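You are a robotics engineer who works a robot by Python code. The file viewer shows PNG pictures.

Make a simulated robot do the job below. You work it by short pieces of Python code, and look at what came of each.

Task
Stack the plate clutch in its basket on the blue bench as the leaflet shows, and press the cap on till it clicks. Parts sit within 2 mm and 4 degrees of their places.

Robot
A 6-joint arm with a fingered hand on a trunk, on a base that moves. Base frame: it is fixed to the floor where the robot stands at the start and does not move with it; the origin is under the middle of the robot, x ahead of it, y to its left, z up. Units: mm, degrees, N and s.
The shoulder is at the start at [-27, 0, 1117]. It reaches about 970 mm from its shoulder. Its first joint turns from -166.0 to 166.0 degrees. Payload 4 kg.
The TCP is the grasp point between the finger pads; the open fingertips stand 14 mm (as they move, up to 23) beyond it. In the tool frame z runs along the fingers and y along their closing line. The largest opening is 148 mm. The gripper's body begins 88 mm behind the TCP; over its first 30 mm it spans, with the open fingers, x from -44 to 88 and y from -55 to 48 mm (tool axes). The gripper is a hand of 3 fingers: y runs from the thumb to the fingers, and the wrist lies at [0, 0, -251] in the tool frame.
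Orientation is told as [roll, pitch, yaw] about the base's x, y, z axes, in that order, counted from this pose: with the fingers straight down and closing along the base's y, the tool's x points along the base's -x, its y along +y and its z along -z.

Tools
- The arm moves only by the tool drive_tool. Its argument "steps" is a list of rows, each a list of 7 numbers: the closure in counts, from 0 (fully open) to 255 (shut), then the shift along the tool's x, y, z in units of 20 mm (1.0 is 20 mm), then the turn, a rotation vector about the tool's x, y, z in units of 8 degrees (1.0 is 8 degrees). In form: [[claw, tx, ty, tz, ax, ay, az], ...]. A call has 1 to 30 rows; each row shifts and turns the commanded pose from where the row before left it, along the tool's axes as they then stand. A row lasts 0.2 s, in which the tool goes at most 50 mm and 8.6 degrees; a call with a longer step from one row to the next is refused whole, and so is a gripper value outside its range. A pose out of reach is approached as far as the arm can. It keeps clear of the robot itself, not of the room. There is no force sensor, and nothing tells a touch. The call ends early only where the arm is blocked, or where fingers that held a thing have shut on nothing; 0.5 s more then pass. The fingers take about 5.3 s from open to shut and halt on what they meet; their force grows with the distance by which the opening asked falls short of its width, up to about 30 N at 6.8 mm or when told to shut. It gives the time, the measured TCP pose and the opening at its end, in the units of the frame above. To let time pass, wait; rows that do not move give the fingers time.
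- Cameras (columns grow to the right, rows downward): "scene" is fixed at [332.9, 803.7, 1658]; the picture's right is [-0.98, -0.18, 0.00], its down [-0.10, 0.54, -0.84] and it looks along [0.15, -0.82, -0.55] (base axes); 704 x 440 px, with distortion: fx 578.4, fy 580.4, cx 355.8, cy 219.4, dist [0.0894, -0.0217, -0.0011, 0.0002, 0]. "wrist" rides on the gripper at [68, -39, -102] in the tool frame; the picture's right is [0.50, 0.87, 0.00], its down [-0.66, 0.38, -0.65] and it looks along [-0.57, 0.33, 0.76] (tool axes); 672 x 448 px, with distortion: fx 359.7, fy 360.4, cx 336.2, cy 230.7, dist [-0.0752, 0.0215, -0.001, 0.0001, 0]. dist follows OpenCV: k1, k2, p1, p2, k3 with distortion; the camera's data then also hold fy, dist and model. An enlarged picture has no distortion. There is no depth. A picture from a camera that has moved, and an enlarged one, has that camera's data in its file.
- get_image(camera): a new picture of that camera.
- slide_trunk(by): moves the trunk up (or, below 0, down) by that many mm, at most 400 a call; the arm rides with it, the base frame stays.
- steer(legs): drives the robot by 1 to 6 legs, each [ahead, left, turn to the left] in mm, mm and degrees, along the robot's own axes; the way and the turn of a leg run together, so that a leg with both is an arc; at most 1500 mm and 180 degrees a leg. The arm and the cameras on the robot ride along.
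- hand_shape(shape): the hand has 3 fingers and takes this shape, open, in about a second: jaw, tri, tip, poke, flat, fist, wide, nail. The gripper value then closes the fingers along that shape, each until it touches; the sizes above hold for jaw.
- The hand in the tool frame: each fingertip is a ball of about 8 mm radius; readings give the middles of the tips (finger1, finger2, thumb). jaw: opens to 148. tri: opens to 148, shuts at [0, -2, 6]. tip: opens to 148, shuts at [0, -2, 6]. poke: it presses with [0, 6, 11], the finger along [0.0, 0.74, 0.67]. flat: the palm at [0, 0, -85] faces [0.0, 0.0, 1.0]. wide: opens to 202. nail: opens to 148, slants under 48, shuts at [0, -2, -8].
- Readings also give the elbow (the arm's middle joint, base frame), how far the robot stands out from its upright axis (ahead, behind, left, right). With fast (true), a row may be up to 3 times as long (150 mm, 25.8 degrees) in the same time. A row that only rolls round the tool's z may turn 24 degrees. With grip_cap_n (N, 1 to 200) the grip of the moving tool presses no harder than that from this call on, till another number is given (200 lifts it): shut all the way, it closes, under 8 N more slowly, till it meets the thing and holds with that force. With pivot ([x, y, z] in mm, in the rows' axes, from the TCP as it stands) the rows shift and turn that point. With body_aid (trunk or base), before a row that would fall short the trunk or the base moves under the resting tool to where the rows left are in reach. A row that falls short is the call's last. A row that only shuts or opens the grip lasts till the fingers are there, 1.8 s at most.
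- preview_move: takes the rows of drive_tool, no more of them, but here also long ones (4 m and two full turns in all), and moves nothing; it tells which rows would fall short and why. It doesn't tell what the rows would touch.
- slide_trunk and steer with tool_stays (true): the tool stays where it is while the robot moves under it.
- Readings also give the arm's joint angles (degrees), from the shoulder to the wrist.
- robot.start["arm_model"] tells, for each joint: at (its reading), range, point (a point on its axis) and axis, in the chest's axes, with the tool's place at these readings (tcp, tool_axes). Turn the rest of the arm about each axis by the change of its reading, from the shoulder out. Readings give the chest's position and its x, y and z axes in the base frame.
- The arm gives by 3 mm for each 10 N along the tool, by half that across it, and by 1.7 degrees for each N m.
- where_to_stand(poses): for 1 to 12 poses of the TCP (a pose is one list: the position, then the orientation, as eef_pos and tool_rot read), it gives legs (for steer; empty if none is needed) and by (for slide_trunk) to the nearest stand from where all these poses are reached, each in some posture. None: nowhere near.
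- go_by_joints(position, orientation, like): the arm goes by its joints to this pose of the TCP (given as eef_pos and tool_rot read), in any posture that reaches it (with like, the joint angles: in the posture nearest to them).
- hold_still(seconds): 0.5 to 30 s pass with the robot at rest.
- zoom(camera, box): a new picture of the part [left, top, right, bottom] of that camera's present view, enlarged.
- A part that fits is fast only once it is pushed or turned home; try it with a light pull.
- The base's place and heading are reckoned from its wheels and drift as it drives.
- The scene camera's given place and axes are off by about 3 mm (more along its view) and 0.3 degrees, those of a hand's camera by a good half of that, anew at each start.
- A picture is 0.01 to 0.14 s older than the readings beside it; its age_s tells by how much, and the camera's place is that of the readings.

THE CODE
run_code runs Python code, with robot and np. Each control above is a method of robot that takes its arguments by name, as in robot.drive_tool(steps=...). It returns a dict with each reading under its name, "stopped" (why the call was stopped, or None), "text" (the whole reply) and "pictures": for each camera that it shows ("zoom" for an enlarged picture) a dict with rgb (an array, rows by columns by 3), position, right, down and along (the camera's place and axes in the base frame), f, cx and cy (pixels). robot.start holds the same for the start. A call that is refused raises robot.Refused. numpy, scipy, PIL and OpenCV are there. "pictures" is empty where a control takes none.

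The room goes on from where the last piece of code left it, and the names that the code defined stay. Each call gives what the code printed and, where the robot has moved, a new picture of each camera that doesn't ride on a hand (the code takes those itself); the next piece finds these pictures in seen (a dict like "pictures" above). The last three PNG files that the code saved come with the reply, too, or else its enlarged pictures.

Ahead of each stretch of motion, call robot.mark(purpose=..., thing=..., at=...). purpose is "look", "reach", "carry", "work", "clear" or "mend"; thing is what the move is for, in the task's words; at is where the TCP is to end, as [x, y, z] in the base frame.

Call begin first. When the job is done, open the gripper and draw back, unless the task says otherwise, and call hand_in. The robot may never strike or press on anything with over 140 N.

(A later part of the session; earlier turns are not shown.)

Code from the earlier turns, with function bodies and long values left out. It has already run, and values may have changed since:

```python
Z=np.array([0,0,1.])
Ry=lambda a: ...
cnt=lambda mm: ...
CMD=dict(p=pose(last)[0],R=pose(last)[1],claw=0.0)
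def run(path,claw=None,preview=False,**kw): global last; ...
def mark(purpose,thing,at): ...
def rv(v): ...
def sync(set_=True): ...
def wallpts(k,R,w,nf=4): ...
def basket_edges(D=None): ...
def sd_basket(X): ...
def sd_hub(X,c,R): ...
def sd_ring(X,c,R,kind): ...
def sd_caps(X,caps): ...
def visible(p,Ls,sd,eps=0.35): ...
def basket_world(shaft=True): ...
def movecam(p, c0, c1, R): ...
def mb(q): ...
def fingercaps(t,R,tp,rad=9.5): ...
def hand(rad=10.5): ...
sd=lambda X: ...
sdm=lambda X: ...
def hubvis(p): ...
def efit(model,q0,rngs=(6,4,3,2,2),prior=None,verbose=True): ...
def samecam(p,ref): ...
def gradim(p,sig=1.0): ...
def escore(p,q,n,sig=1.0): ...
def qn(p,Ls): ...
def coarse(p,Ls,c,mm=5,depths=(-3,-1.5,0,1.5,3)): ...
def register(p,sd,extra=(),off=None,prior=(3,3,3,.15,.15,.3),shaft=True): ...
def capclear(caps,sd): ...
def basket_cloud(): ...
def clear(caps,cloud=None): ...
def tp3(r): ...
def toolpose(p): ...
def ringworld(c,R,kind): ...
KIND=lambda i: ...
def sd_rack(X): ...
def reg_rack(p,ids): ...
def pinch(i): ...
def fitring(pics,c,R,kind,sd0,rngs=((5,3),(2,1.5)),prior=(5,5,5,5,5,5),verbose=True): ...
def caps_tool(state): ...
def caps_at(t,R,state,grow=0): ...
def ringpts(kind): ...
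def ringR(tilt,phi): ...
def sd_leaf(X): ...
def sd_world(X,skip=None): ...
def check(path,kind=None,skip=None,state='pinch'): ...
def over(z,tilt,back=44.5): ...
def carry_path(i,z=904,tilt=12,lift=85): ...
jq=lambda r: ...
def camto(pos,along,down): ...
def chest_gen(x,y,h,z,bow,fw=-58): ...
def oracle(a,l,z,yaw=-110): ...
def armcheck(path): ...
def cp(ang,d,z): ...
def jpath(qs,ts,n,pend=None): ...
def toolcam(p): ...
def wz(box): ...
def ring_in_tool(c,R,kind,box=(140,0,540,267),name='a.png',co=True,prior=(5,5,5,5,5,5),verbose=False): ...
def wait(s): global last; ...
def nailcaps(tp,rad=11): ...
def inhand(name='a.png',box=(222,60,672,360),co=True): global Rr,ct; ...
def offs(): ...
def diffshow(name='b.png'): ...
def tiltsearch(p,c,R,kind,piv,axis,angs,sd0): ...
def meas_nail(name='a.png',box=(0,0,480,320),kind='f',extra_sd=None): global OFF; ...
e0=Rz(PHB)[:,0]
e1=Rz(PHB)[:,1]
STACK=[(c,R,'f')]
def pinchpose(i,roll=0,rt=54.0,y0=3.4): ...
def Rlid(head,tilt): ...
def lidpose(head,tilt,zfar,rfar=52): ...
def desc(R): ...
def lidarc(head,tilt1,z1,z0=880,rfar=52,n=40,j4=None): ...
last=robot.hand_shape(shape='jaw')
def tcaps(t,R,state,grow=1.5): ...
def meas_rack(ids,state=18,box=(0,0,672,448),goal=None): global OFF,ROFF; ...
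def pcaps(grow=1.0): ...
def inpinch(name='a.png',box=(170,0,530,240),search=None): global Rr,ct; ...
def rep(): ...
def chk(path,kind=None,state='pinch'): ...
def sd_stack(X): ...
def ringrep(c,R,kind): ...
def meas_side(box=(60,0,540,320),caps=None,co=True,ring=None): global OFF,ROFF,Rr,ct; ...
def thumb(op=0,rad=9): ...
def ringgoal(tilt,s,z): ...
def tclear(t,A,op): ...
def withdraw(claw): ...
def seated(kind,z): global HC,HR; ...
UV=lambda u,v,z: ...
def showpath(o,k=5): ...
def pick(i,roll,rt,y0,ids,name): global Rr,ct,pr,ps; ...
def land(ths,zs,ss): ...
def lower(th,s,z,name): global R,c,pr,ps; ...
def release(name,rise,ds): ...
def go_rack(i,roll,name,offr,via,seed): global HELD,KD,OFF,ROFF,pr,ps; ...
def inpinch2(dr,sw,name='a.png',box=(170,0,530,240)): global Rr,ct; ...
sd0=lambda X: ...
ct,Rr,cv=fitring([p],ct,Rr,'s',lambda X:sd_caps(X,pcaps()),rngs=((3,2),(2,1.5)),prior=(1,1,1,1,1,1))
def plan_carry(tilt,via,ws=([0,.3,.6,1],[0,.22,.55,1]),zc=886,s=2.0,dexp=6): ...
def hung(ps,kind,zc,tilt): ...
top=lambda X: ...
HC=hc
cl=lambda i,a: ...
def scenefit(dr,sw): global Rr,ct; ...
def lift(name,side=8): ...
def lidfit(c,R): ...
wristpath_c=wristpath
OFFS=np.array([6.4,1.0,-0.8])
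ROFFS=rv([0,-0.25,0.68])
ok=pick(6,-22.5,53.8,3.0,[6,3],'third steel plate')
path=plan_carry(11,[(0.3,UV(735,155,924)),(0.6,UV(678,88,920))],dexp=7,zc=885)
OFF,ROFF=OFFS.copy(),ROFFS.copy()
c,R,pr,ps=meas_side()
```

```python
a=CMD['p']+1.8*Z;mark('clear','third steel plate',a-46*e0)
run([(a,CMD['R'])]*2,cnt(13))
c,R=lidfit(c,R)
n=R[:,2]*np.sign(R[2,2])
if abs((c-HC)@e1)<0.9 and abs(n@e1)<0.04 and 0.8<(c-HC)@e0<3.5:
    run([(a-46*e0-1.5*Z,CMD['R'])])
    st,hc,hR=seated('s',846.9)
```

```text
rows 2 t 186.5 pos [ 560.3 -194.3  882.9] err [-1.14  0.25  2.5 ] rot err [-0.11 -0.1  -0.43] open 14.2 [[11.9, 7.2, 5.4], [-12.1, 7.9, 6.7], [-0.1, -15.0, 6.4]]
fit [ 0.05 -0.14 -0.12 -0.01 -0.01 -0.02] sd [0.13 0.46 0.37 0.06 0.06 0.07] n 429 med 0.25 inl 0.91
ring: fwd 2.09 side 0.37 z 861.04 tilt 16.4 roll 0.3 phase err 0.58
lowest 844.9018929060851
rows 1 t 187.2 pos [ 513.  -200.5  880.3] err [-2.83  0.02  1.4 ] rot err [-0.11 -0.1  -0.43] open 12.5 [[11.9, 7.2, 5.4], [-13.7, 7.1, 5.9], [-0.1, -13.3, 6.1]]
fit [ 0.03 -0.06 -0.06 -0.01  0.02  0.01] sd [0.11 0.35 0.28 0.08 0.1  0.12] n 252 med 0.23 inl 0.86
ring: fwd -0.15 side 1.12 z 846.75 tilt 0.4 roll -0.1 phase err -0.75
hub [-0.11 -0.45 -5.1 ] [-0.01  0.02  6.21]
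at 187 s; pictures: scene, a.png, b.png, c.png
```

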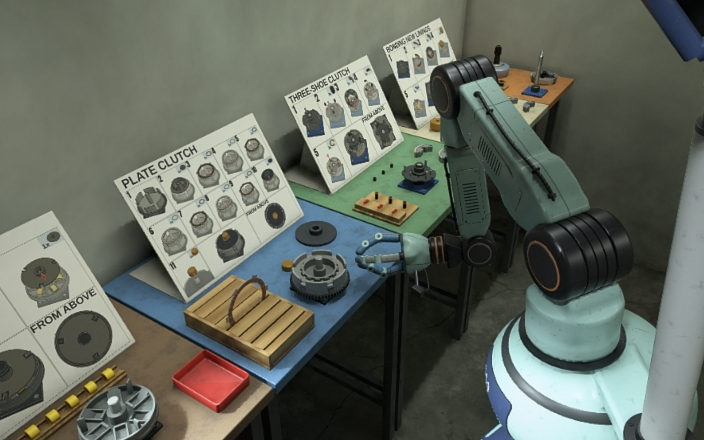

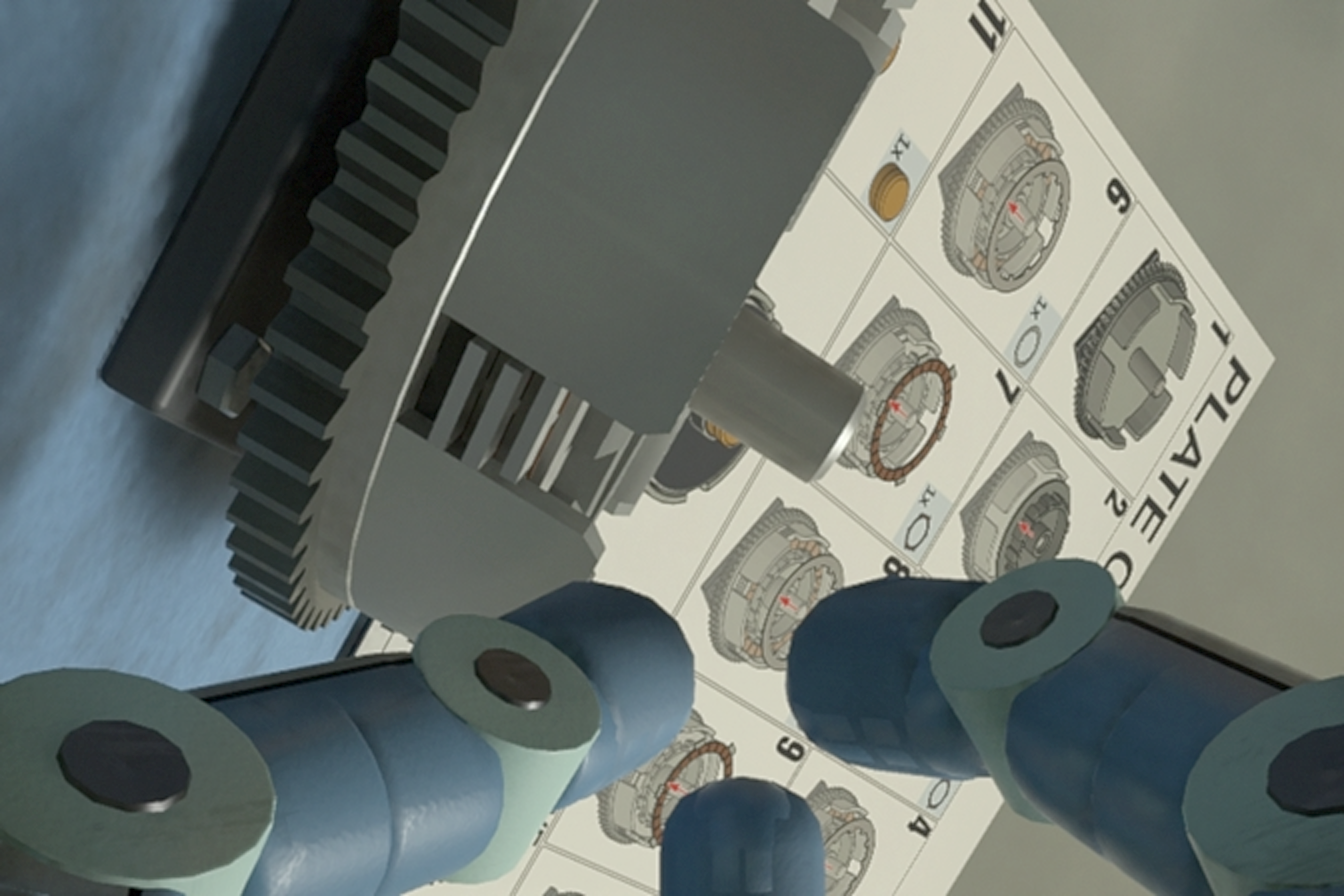

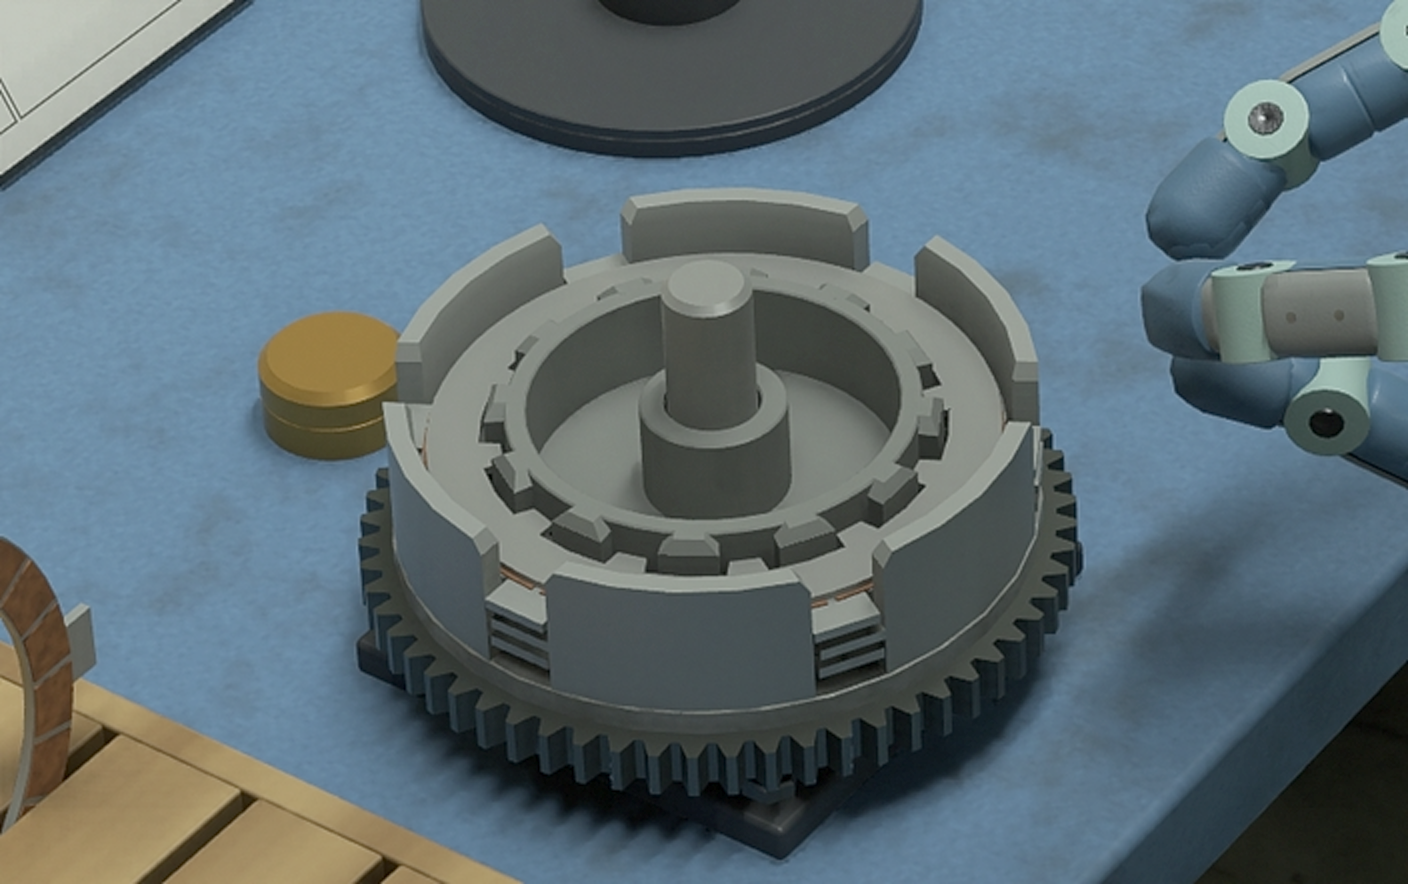

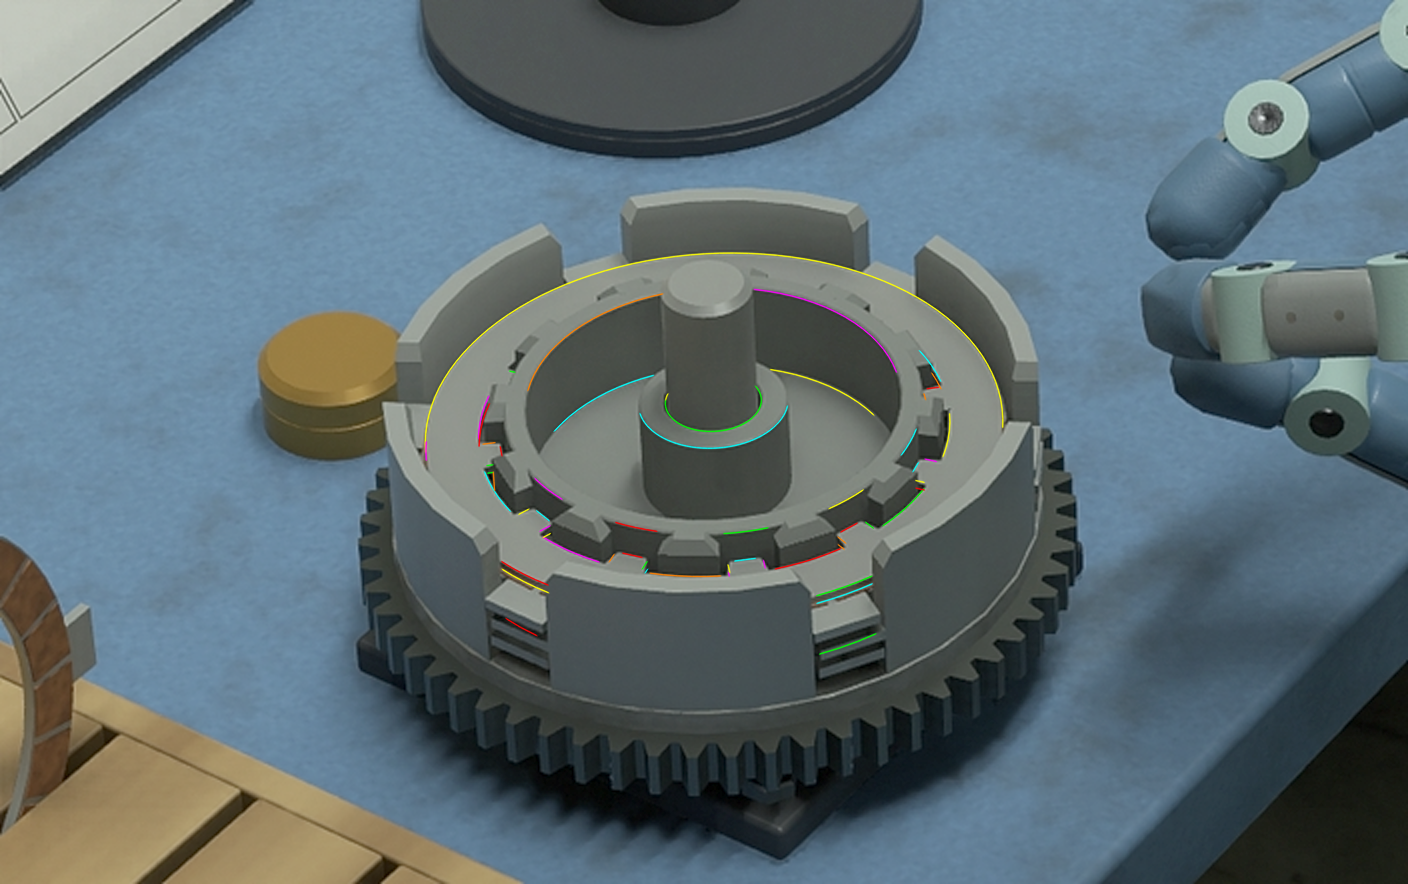

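```python
STACK.append(st);wristpath=wristpath_c;ROFFR=rv([0.2,-0.8,0.17])
go_rack(3,-30,'fourth friction plate',np.array([5.3,1.1,0.3]),[(0.3,UV(580,38,930)),(0.7,UV(645,115,958))],None)
pr,ps=meas_rack([3],state=23,box=(170,0,530,240))
```

```text
J5 nearest zero 41.715715441881294 max [ 69.93  56.09 137.3  136.34  90.47 150.49]
[560.  18. 905.] [ 6.9 18.5  5.4] [ 68.  47. 137. -65. -81.   3.]
[574.  32. 924.] [ 5.2 27.2 10.7] [ 64.  37. 137. -65. -69.  18.]
[591.  49. 938.] [ 2.7 36.2 15.6] [ 60.  30. 134. -71. -57.  36.]
[612.  71. 949.] [-0.7 45.7 20.1] [ 54.  25. 128. -82. -47.  59.]
[634.  98. 957.] [-4.9 55.8 24. ] [ 49.  25. 119. -98. -42.  86.]
[651. 127. 958.] [-9.9 66.5 27.1] [  44.   27.  110. -116.  -43.  112.]
[666. 161. 952.] [-15.7  77.6  29.3] [  40.   31.  100. -128.  -49.  134.]
[677. 198. 941.] [-21.9  89.2  30.5] [  36.   37.   89. -136.  -57.  150.]
hand  [21.4 16.2 17.4 28.8 37.1 30.5 39.5 47.4 53.2 56.1 45.  29.8 18.  13.6]
plate [99. 99. 99. 99. 99. 99. 99. 99. 99. 99. 99. 99. 99. 99.]
rows 14 t 190.4 pos [708.  -73.8 941.7] err [0.4 1.3 1.6] rot err [-0.49  0.08 -0.22] open 23.1 [[17.0, 10.2, 5.5], [-16.4, 9.5, 6.2], [0.1, -18.8, 6.6]]
[35.5, 36.9, 0.0, 88.9, -136.8, -56.3, 151.2]
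fit [ 0.15  0.13 -0.42  0.07 -0.01 -0.01] sd [0.21 0.2  0.56 0.13 0.09 0.08] n 191 med 0.47 inl 0.69
OFF [ 4.57  0.58 -0.62] ROFF [ 0.57 -0.27  0.19]
at 190 s; pictures: scene, a.png, b.png
```

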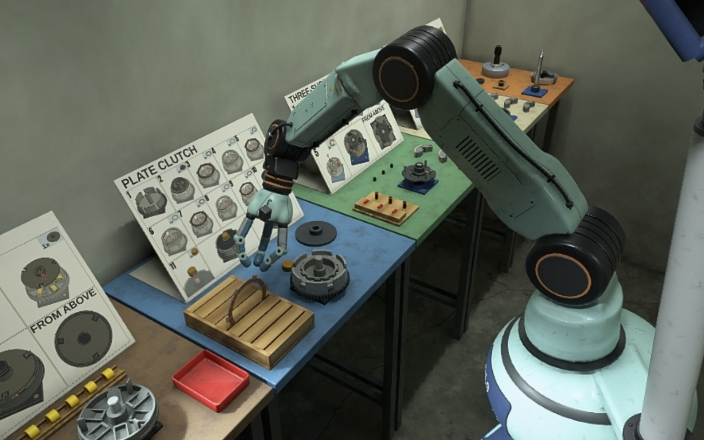

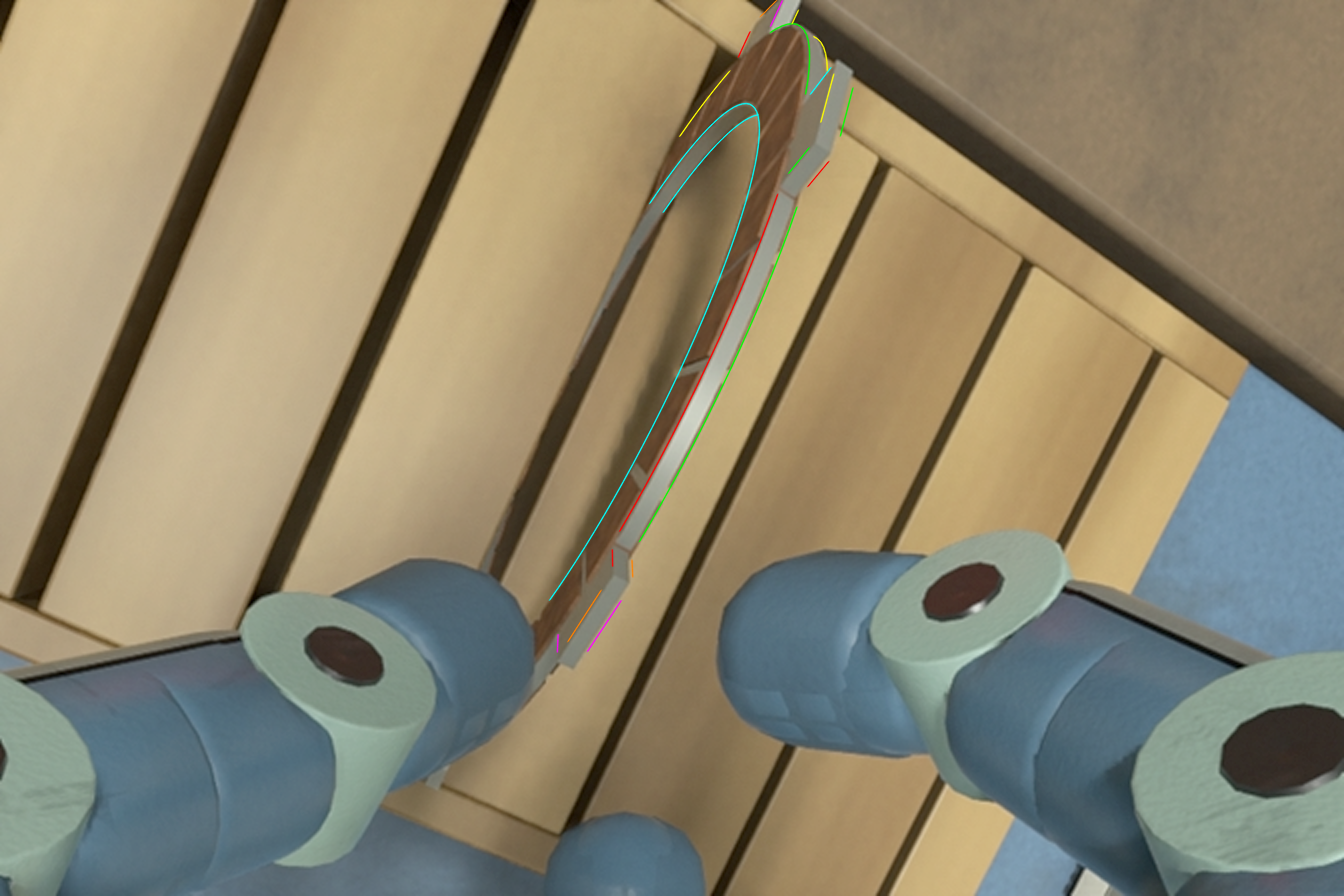

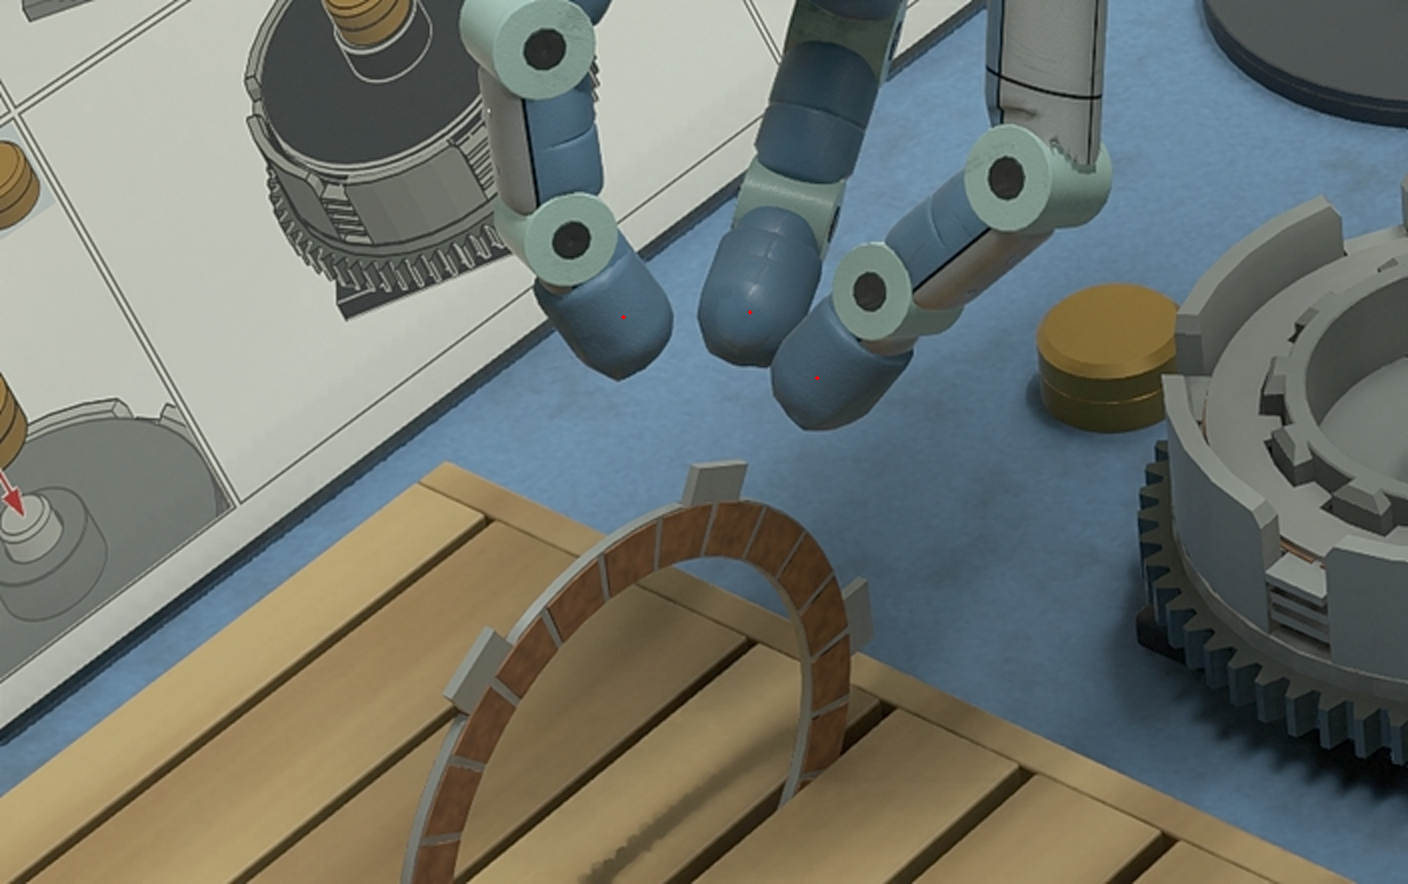

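```python
OFF=np.array([5.1,0.9,0.0]);ROFF=rv([0.4,-0.5,0.18])
ok=pick(3,-30,55.0,3.0,[3],'fourth friction plate');print(ok)
if ok:
    T=np.array(last['fingertips']);rr=np.hypot(T[:,0]-ct[0],T[:,2]-ct[2]);print(rr)
    if rr.min()>47 and rr.max()<53: ct[1]=-2.0;lift('fourth friction plate')
```

```text
rows 4 t 191.7 pos [713.9 -60.6 912.9] err [ 0.18 -0.54  1.68] rot err [-0.37  0.3  -0.38] open 23.1 [[17.0, 10.2, 5.5], [-16.4, 9.5, 6.2], [0.1, -18.8, 6.6]]
fit [ 0.02 -0.01  0.01  0.04 -0.04 -0.  ] sd [0.06 0.05 0.18 0.11 0.07 0.05] n 282 med 0.27 inl 0.83
OFF [ 5.85  0.6  -0.62] ROFF [ 0.37 -0.57  0.36]
ring in tool [-0.31 -2.22 55.54]
rows 2 t 193.4 pos [714.  -60.8 913. ] err [ 0.28 -0.74  1.78] rot err [-0.37  0.3  -0.38] open 2.1 [[6.3, 4.4, 6.4], [-6.3, 4.1, 5.7], [-0.4, -10.2, 5.8]]
True
[49.58 50.2  49.74]
rows 5 t 194.9 pos [709.4 -67.9 960.2] err [-0.33 -0.83  2.98] rot err [-0.41  0.22 -0.43] open 2.5 [[6.3, 4.4, 6.4], [-6.3, 4.1, 5.7], [-0.4, -10.2, 5.8]]
fit [ 0.15 -0.34 -0.29 -0.01 -0.01 -0.03] sd [0.25 0.54 0.48 0.07 0.05 0.06] n 404 med 0.25 inl 0.83
(np.float64(3.1835362970234056), np.float64(-2.0), np.float64(0.0))
ring in tool [-1.58 -0.13 54.94] droop to thumb -2.5 twist 0.3 tip r [48.93 49.24 49.55] tip h [ 6.68  6.35 -7.91] phase -149.2
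fit [-0.03  0.07  0.2   0.08  0.07  0.  ] sd [0.07 0.08 0.31 0.04 0.16 0.06] n 279 med 0.43 inl 0.73
ring in tool [-0.49 -0.6  56.6 ] droop to thumb -2.4 twist 0.3 tip r [50.41 51.   51.16] tip h [ 7.09  6.76 -7.51] phase -149.7
at 195 s; pictures: scene, b.png, a.png
```

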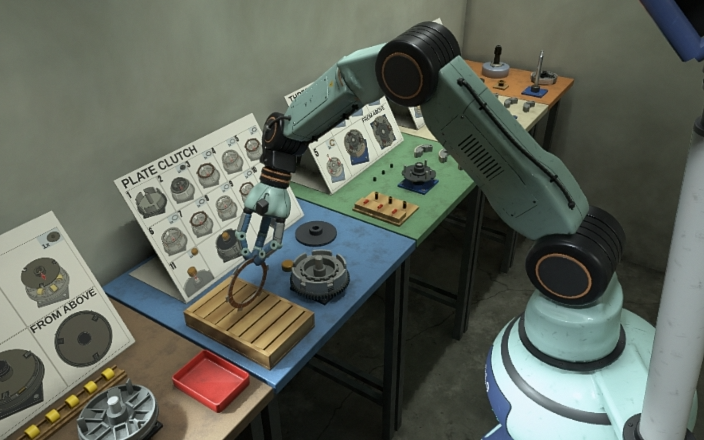

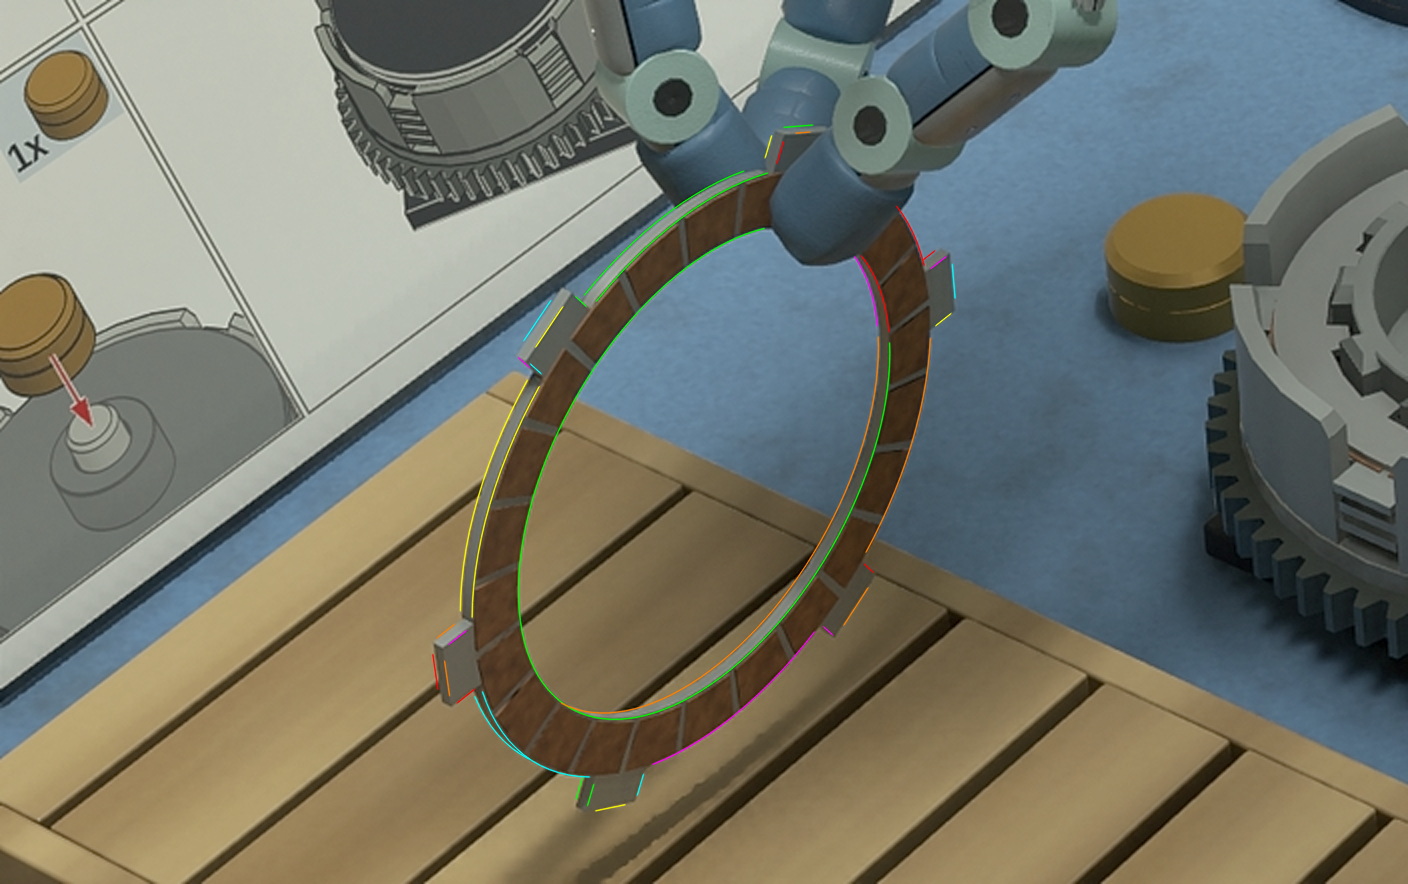

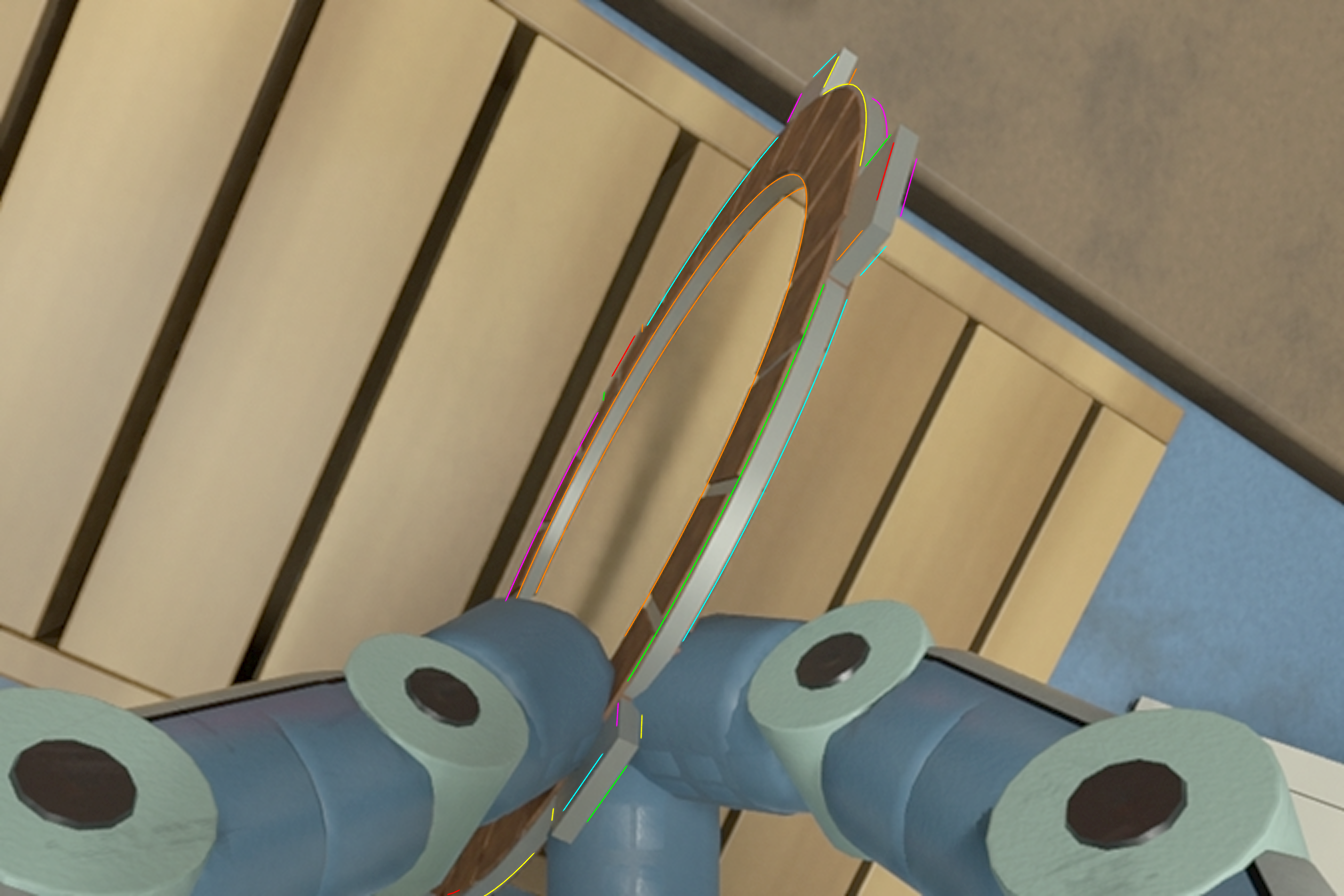

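```python
ct[2]=55.8;piv=np.array([0,-2.4,5.5]);ct=piv+Ry(0.9)@(ct-piv);Rr=Ry(0.9)@Rr
path=plan_carry(14,[(0.3,UV(662,155,924)),(0.6,UV(645,90,919))],dexp=3.5,zc=887)
mark('carry','fourth friction plate',path[-1][0]);run(path)
OFF,ROFF=OFFS.copy(),ROFFS.copy()
p=inpinch2(np.arange(0,9.1,1.3),np.arange(-3,4.6,1.5))
c,R,pr,ps=meas_side()
land((13,14,15),(864,863,862),(0.2,0.5,0.8,1.1,1.4,1.7))
```

```text
J5 nearest zero 42.477335434408445 max [ 63.42  49.94 135.62 136.65  86.34 150.95]
[666. 172. 966.] [-18.2  82.5  29.9] [  39.   31.   96. -134.  -53.  142.]
[654. 139. 971.] [-13.5  74.   28.4] [  43.   27.  104. -127.  -48.  128.]
[640. 109. 969.] [-8.5 64.2 26. ] [  47.   24.  113. -114.  -44.  108.]
[624.  79. 963.] [-3.2 52.9 22. ] [ 52.  23. 122. -96. -43.  79.]
[611.  60. 954.] [ 1.1 42.2 17.2] [ 56.  25. 129. -78. -49.  52.]
[600.  47. 942.] [ 4.2 32.4 11.8] [ 60.  31. 134. -67. -59.  29.]
[592.  37. 924.] [ 6.4 23.   6. ] [ 62.  39. 136. -61. -73.  11.]
[586.  33. 904.] [ 7.5 13.8 -0.2] [ 63.  50. 134. -59. -86.  -3.]
hand  [86.7 88.5 80.7 74.1 73.3 70.8 67.6 64.  59.8 55.3 49.9 43.5 36.1 28.  25.7 21.6 16.8 15. ]
plate [15.1 17.6 22.1 26.7 17.9 14.5 15.2 16.8 18.5 18.2 19.4 20.4 20.7 20.5 19.7 18.7 18.  17.6]
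least 10.972719877222175
rows 18 t 198.8 pos [ 559.4 -194.   904.6] err [-0.33 -0.49  1.31] rot err [-0.42 -0.01 -0.43] open 2.5 [[6.3, 4.4, 6.4], [-6.3, 4.1, 5.7], [-0.4, -10.2, 5.8]]
search (np.float64(3.1162637429540387), np.float64(2.6), np.float64(0.0))
fit [ 0.01 -0.02 -0.12 -0.    0.07 -0.01] sd [0.07 0.09 0.39 0.05 0.15 0.06] n 262 med 0.36 inl 0.75
ring in tool [ 0.37 -2.98 56.01] droop to thumb 0.3 twist 1.0 tip r [49.99 50.8  50.18] tip h [ 7.25  6.74 -7.46] phase -150.9
fit [ 0.28 -0.07 -0.06 -0.03 -0.05  0.07] sd [0.27 0.11 0.06 0.05 0.05 0.1 ] n 358 med 0.24 inl 0.74
tool [ 554.55 -194.99  904.64] [ 6.6 13.9 -0.3] OFF [ 5.18  1.48 -1.35] ROFF [ 0.15 -0.15  0.96] woff [3.05 3.59 0.85]
ring: fwd 3.54 side -0.87 z 888.27 tilt 14.2 roll 1.0 phase err 0.11
fit [-0.02 -0.02  0.03  0.01 -0.01  0.06] sd [0.05 0.05 0.03 0.04 0.04 0.07] n 657 med 0.37 inl 0.73
ring: fwd 2.68 side -0.46 z 888.17 tilt 14.1 roll 1.0 phase err -0.08
ring in tool [ 0.77 -3.29 55.2 ] droop to thumb 0.2 twist 0.9 tip r [49.13 50.04 49.39] tip h [ 7.6   7.1  -7.11] phase -150.7
13 864 [0.8 0.8 0.8 0.8 0.7 0.4] thumb 2.8 open 1.0 low 850.2 848.8
13 863 [0.8 0.8 0.8 0.7 0.6 0.3] thumb 2.2 open 0.5 low 849.2 847.8
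13 862 [0.3 0.5 0.7 0.6 0.3 0.1] thumb 1.7 open -0.1 low 848.2 846.8
14 864 [0.8 0.8 0.8 0.8 0.8 0.5] thumb 3.5 open 1.6 low 849.3 847.8
14 863 [0.5 0.7 0.8 0.7 0.5 0.2] thumb 2.9 open 1.1 low 848.3 846.8
14 862 [-0.  -0.   0.   0.2  0.3  0.1] thumb 2.3 open 0.5 low 847.3 845.8
15 864 [0.7 0.8 0.8 0.8 0.7 0.4] thumb 4.3 open 2.2 low 848.4 846.8
15 863 [0.1 0.1 0.1 0.1 0.3 0.3] thumb 3.6 open 1.7 low 847.4 845.8
15 862 [-0.9 -0.6 -0.3 -0.   0.2  0. ] thumb 2.9 open 1.1 low 846.4 844.8
at 199 s; pictures: scene, a.png, b.png
```

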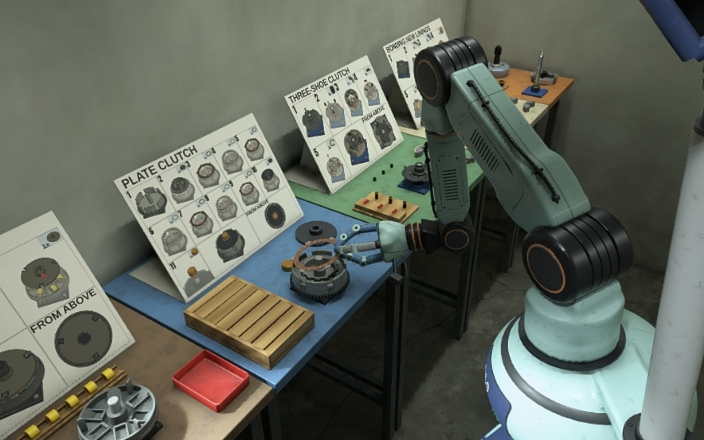

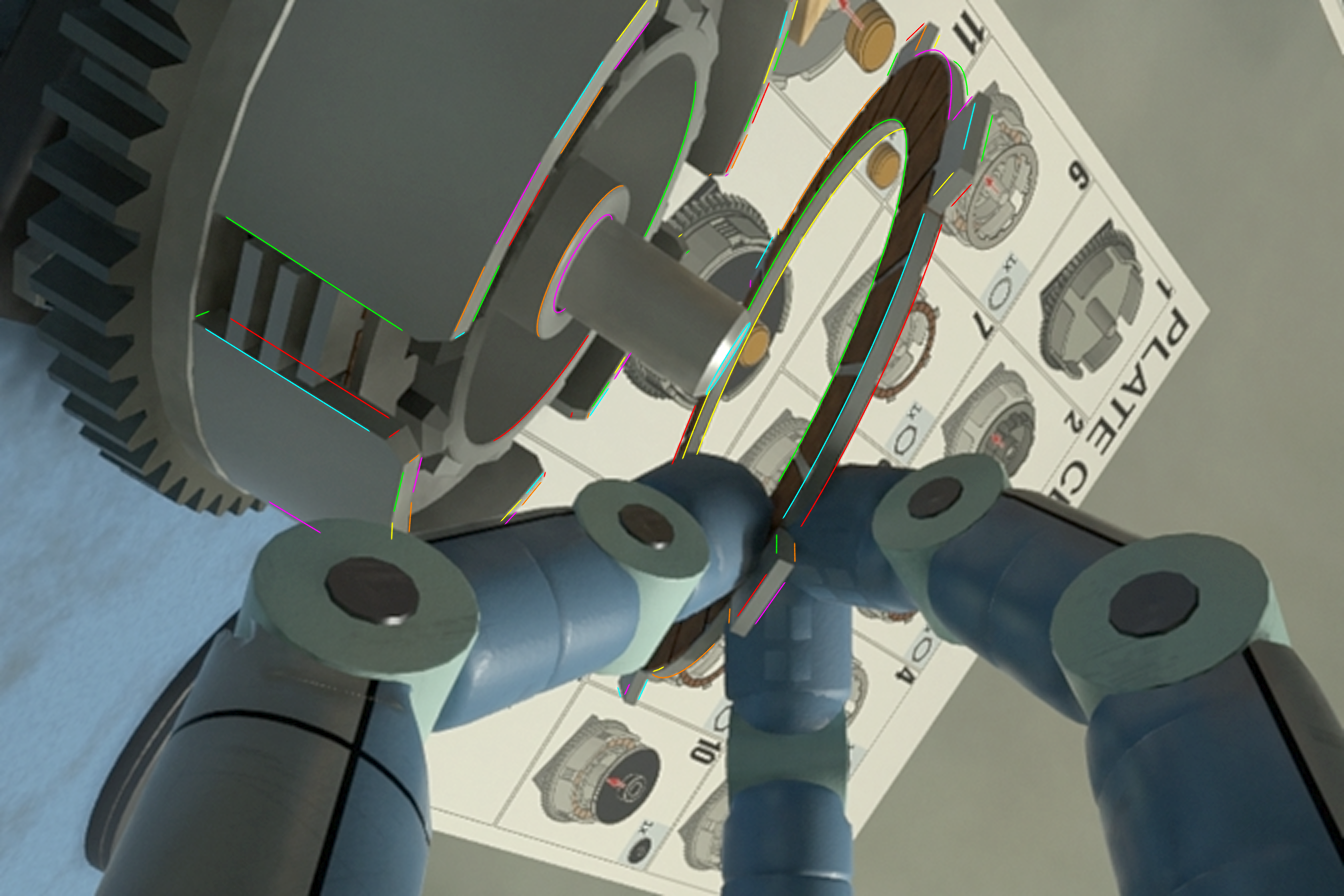

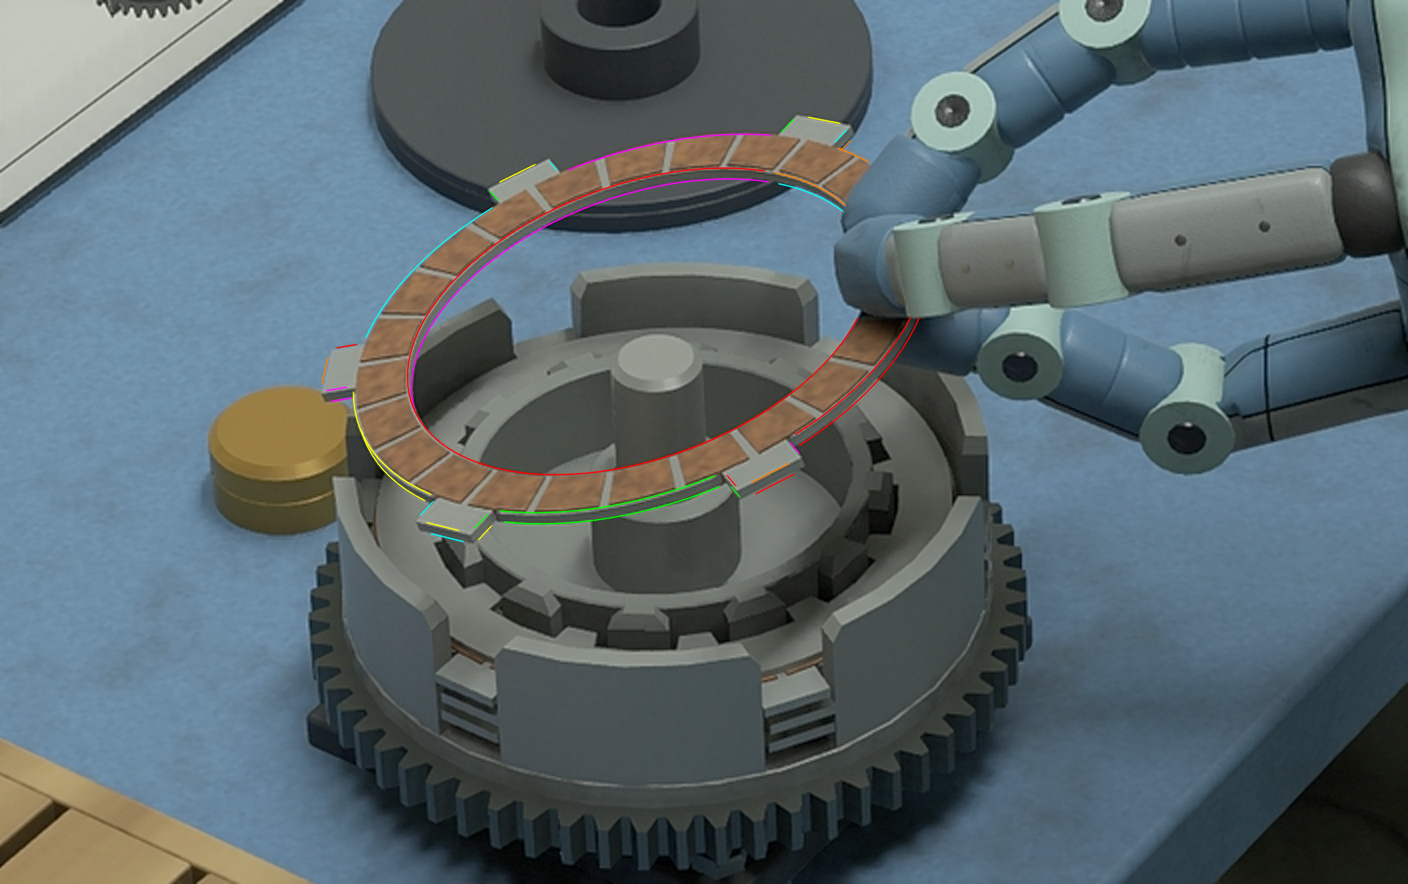

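```python
OFF=OFF+[0.4,-0.15,0.2]
lower(13.6,1.1,862.0,'fourth friction plate')
```

```text
hand  [12.7  8.9  6.6  4.7  2.9  0.7]
plate [10.4  6.3  3.3  0.8  0.8  0.6]
rows 6 t 200.3 pos [ 557.7 -195.1  879.2] err [-0.69 -1.42  2.37] rot err [-0.35  0.12 -0.5 ] open 2.5 [[6.3, 4.4, 6.4], [-6.3, 4.1, 5.7], [-0.4, -10.2, 5.8]]
fit [0.01 0.1  0.01 0.   0.01 0.1 ] sd [0.26 0.13 0.05 0.07 0.04 0.18] n 196 med 0.26 inl 0.79
tool [ 553.53 -195.49  878.57] [ 6.6 13.4  0.6] OFF [ 4.86  1.81 -1.74] ROFF [ 0.29 -0.1   0.89] woff [ 1.78  2.41 -1.6 ]
ring: fwd 1.76 side -0.55 z 862.62 tilt 13.6 roll 0.2 phase err 0.05
fit [ 0.02 -0.05 -0.01  0.02  0.04  0.  ] sd [0.05 0.05 0.03 0.04 0.05 0.07] n 554 med 0.41 inl 0.72
ring: fwd 1.20 side -0.50 z 862.22 tilt 14.0 roll 0.0 phase err -0.11
ring in tool [ 0.81 -3.8  54.75] droop to thumb 0.6 twist 0.7 tip r [48.74 49.66 48.89] tip h [ 7.72  7.25 -6.97] phase -150.6
clear 0.17773720984720054 -0.9521525412679228
at 200 s; pictures: scene, a.png, b.png
```

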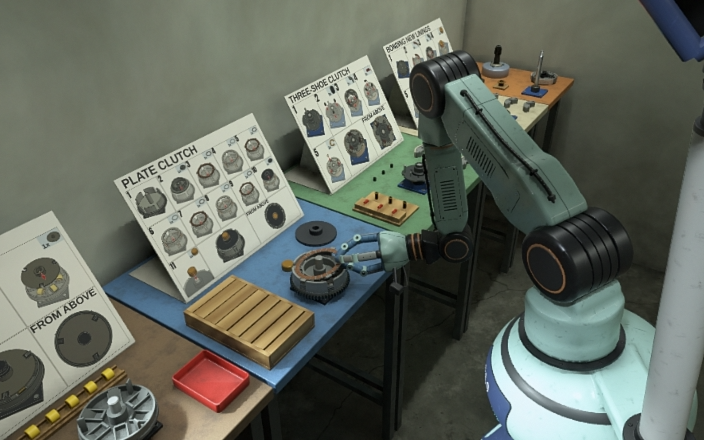

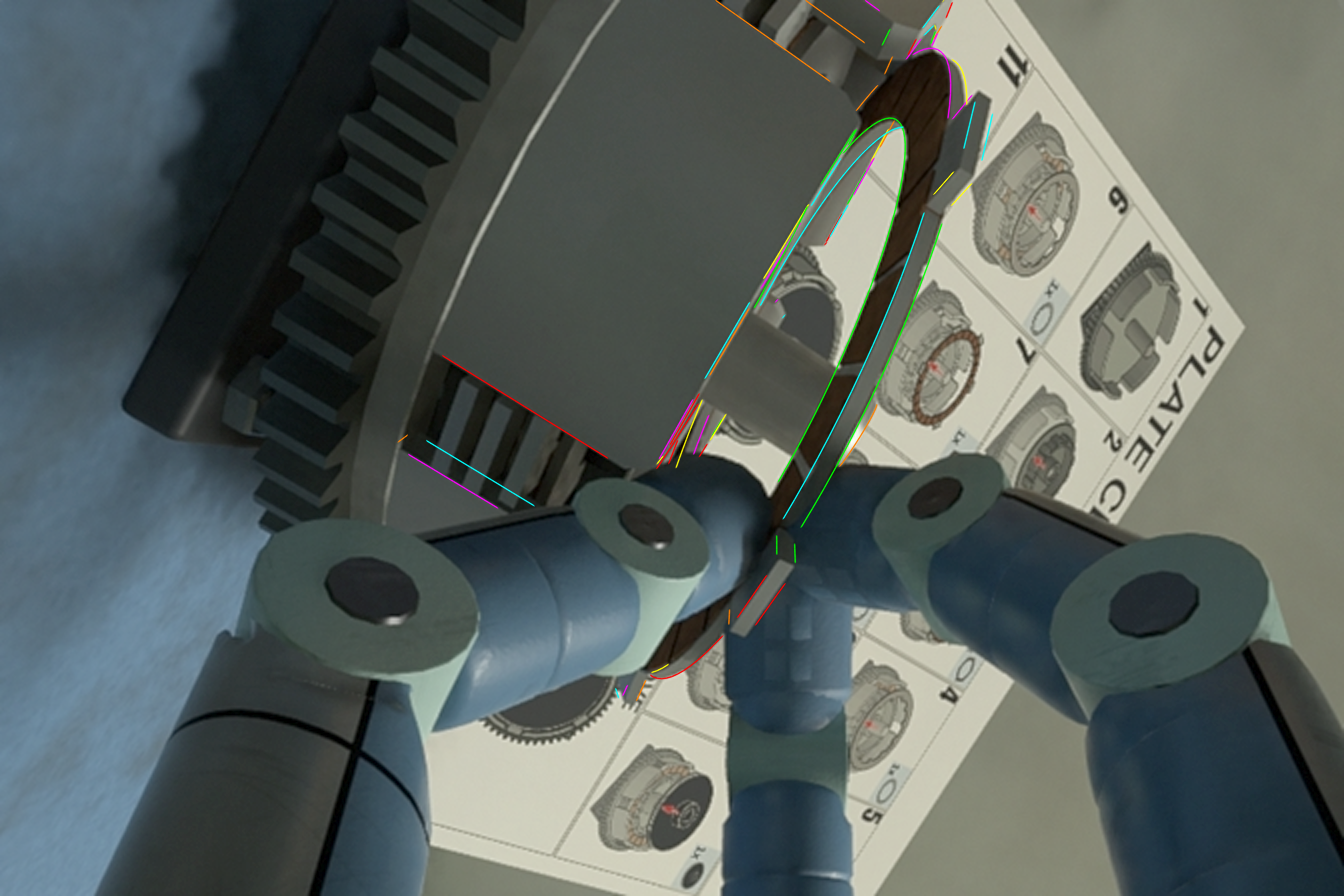

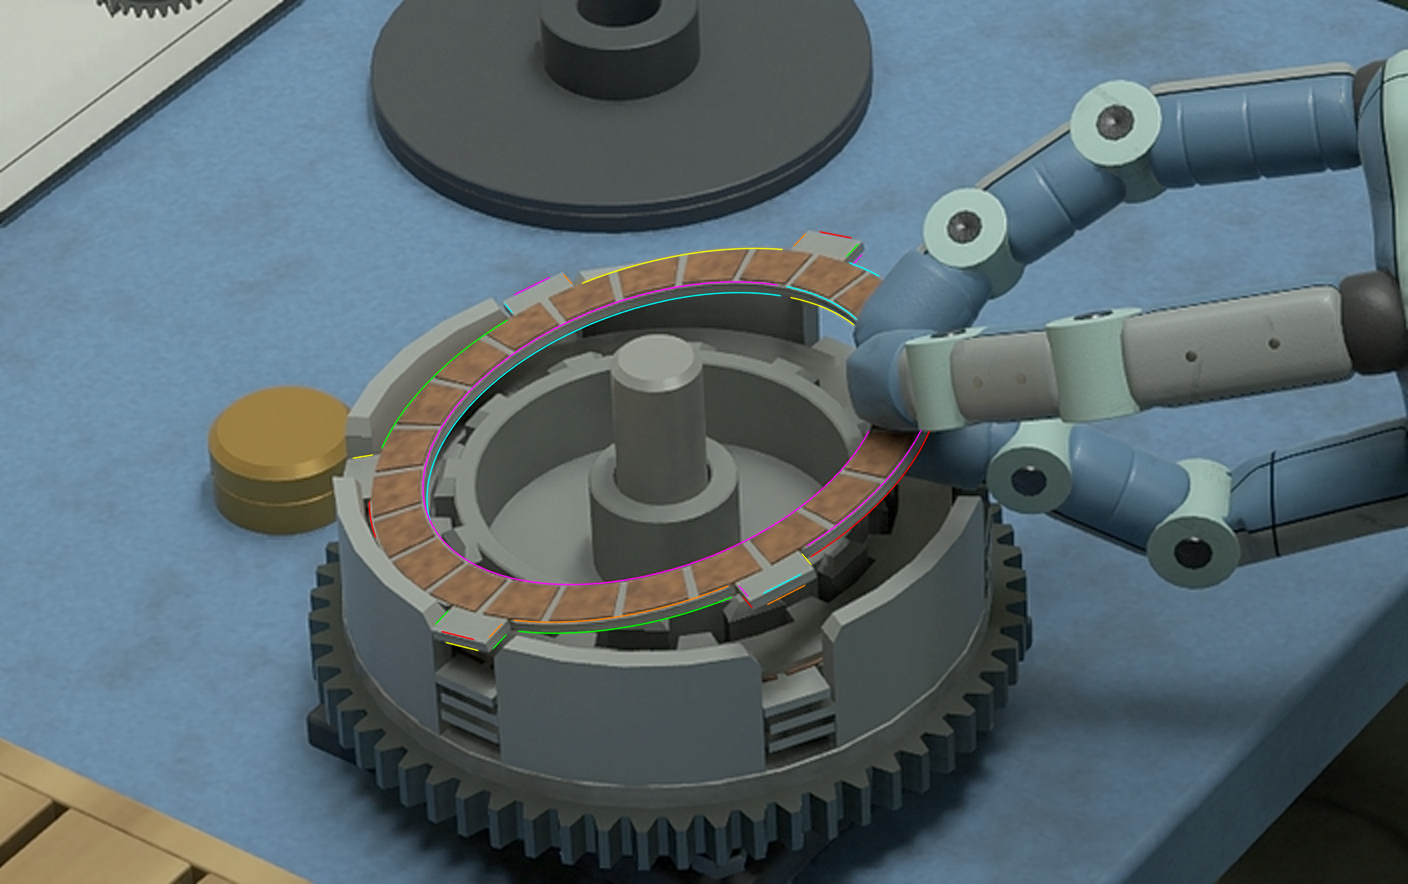

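```python
release('fourth friction plate',1.0,(2,7,14,25,38,44))
st,hc,hR=seated('f',849.2)
```

```text
rows 8 t 202.3 pos [ 513.1 -199.9  878.5] err [-1.66 -0.52  2.47] rot err [-0.35  0.12 -0.6 ] open 14.7 [[12.6, 7.2, 6.4], [-12.2, 7.9, 5.4], [0.0, -14.2, 5.4]]
fit [ 0.04 -0.03 -0.06 -0.06  0.04 -0.03] sd [0.11 0.35 0.28 0.07 0.1  0.1 ] n 260 med 0.26 inl 0.73
ring: fwd 0.11 side 0.85 z 848.97 tilt 0.4 roll -0.1 phase err -0.32
hub [-0.13 -0.45 -5.1 ] [-0.01  0.02  7.38]
at 202 s; pictures: scene, a.png, b.png, c.png
```

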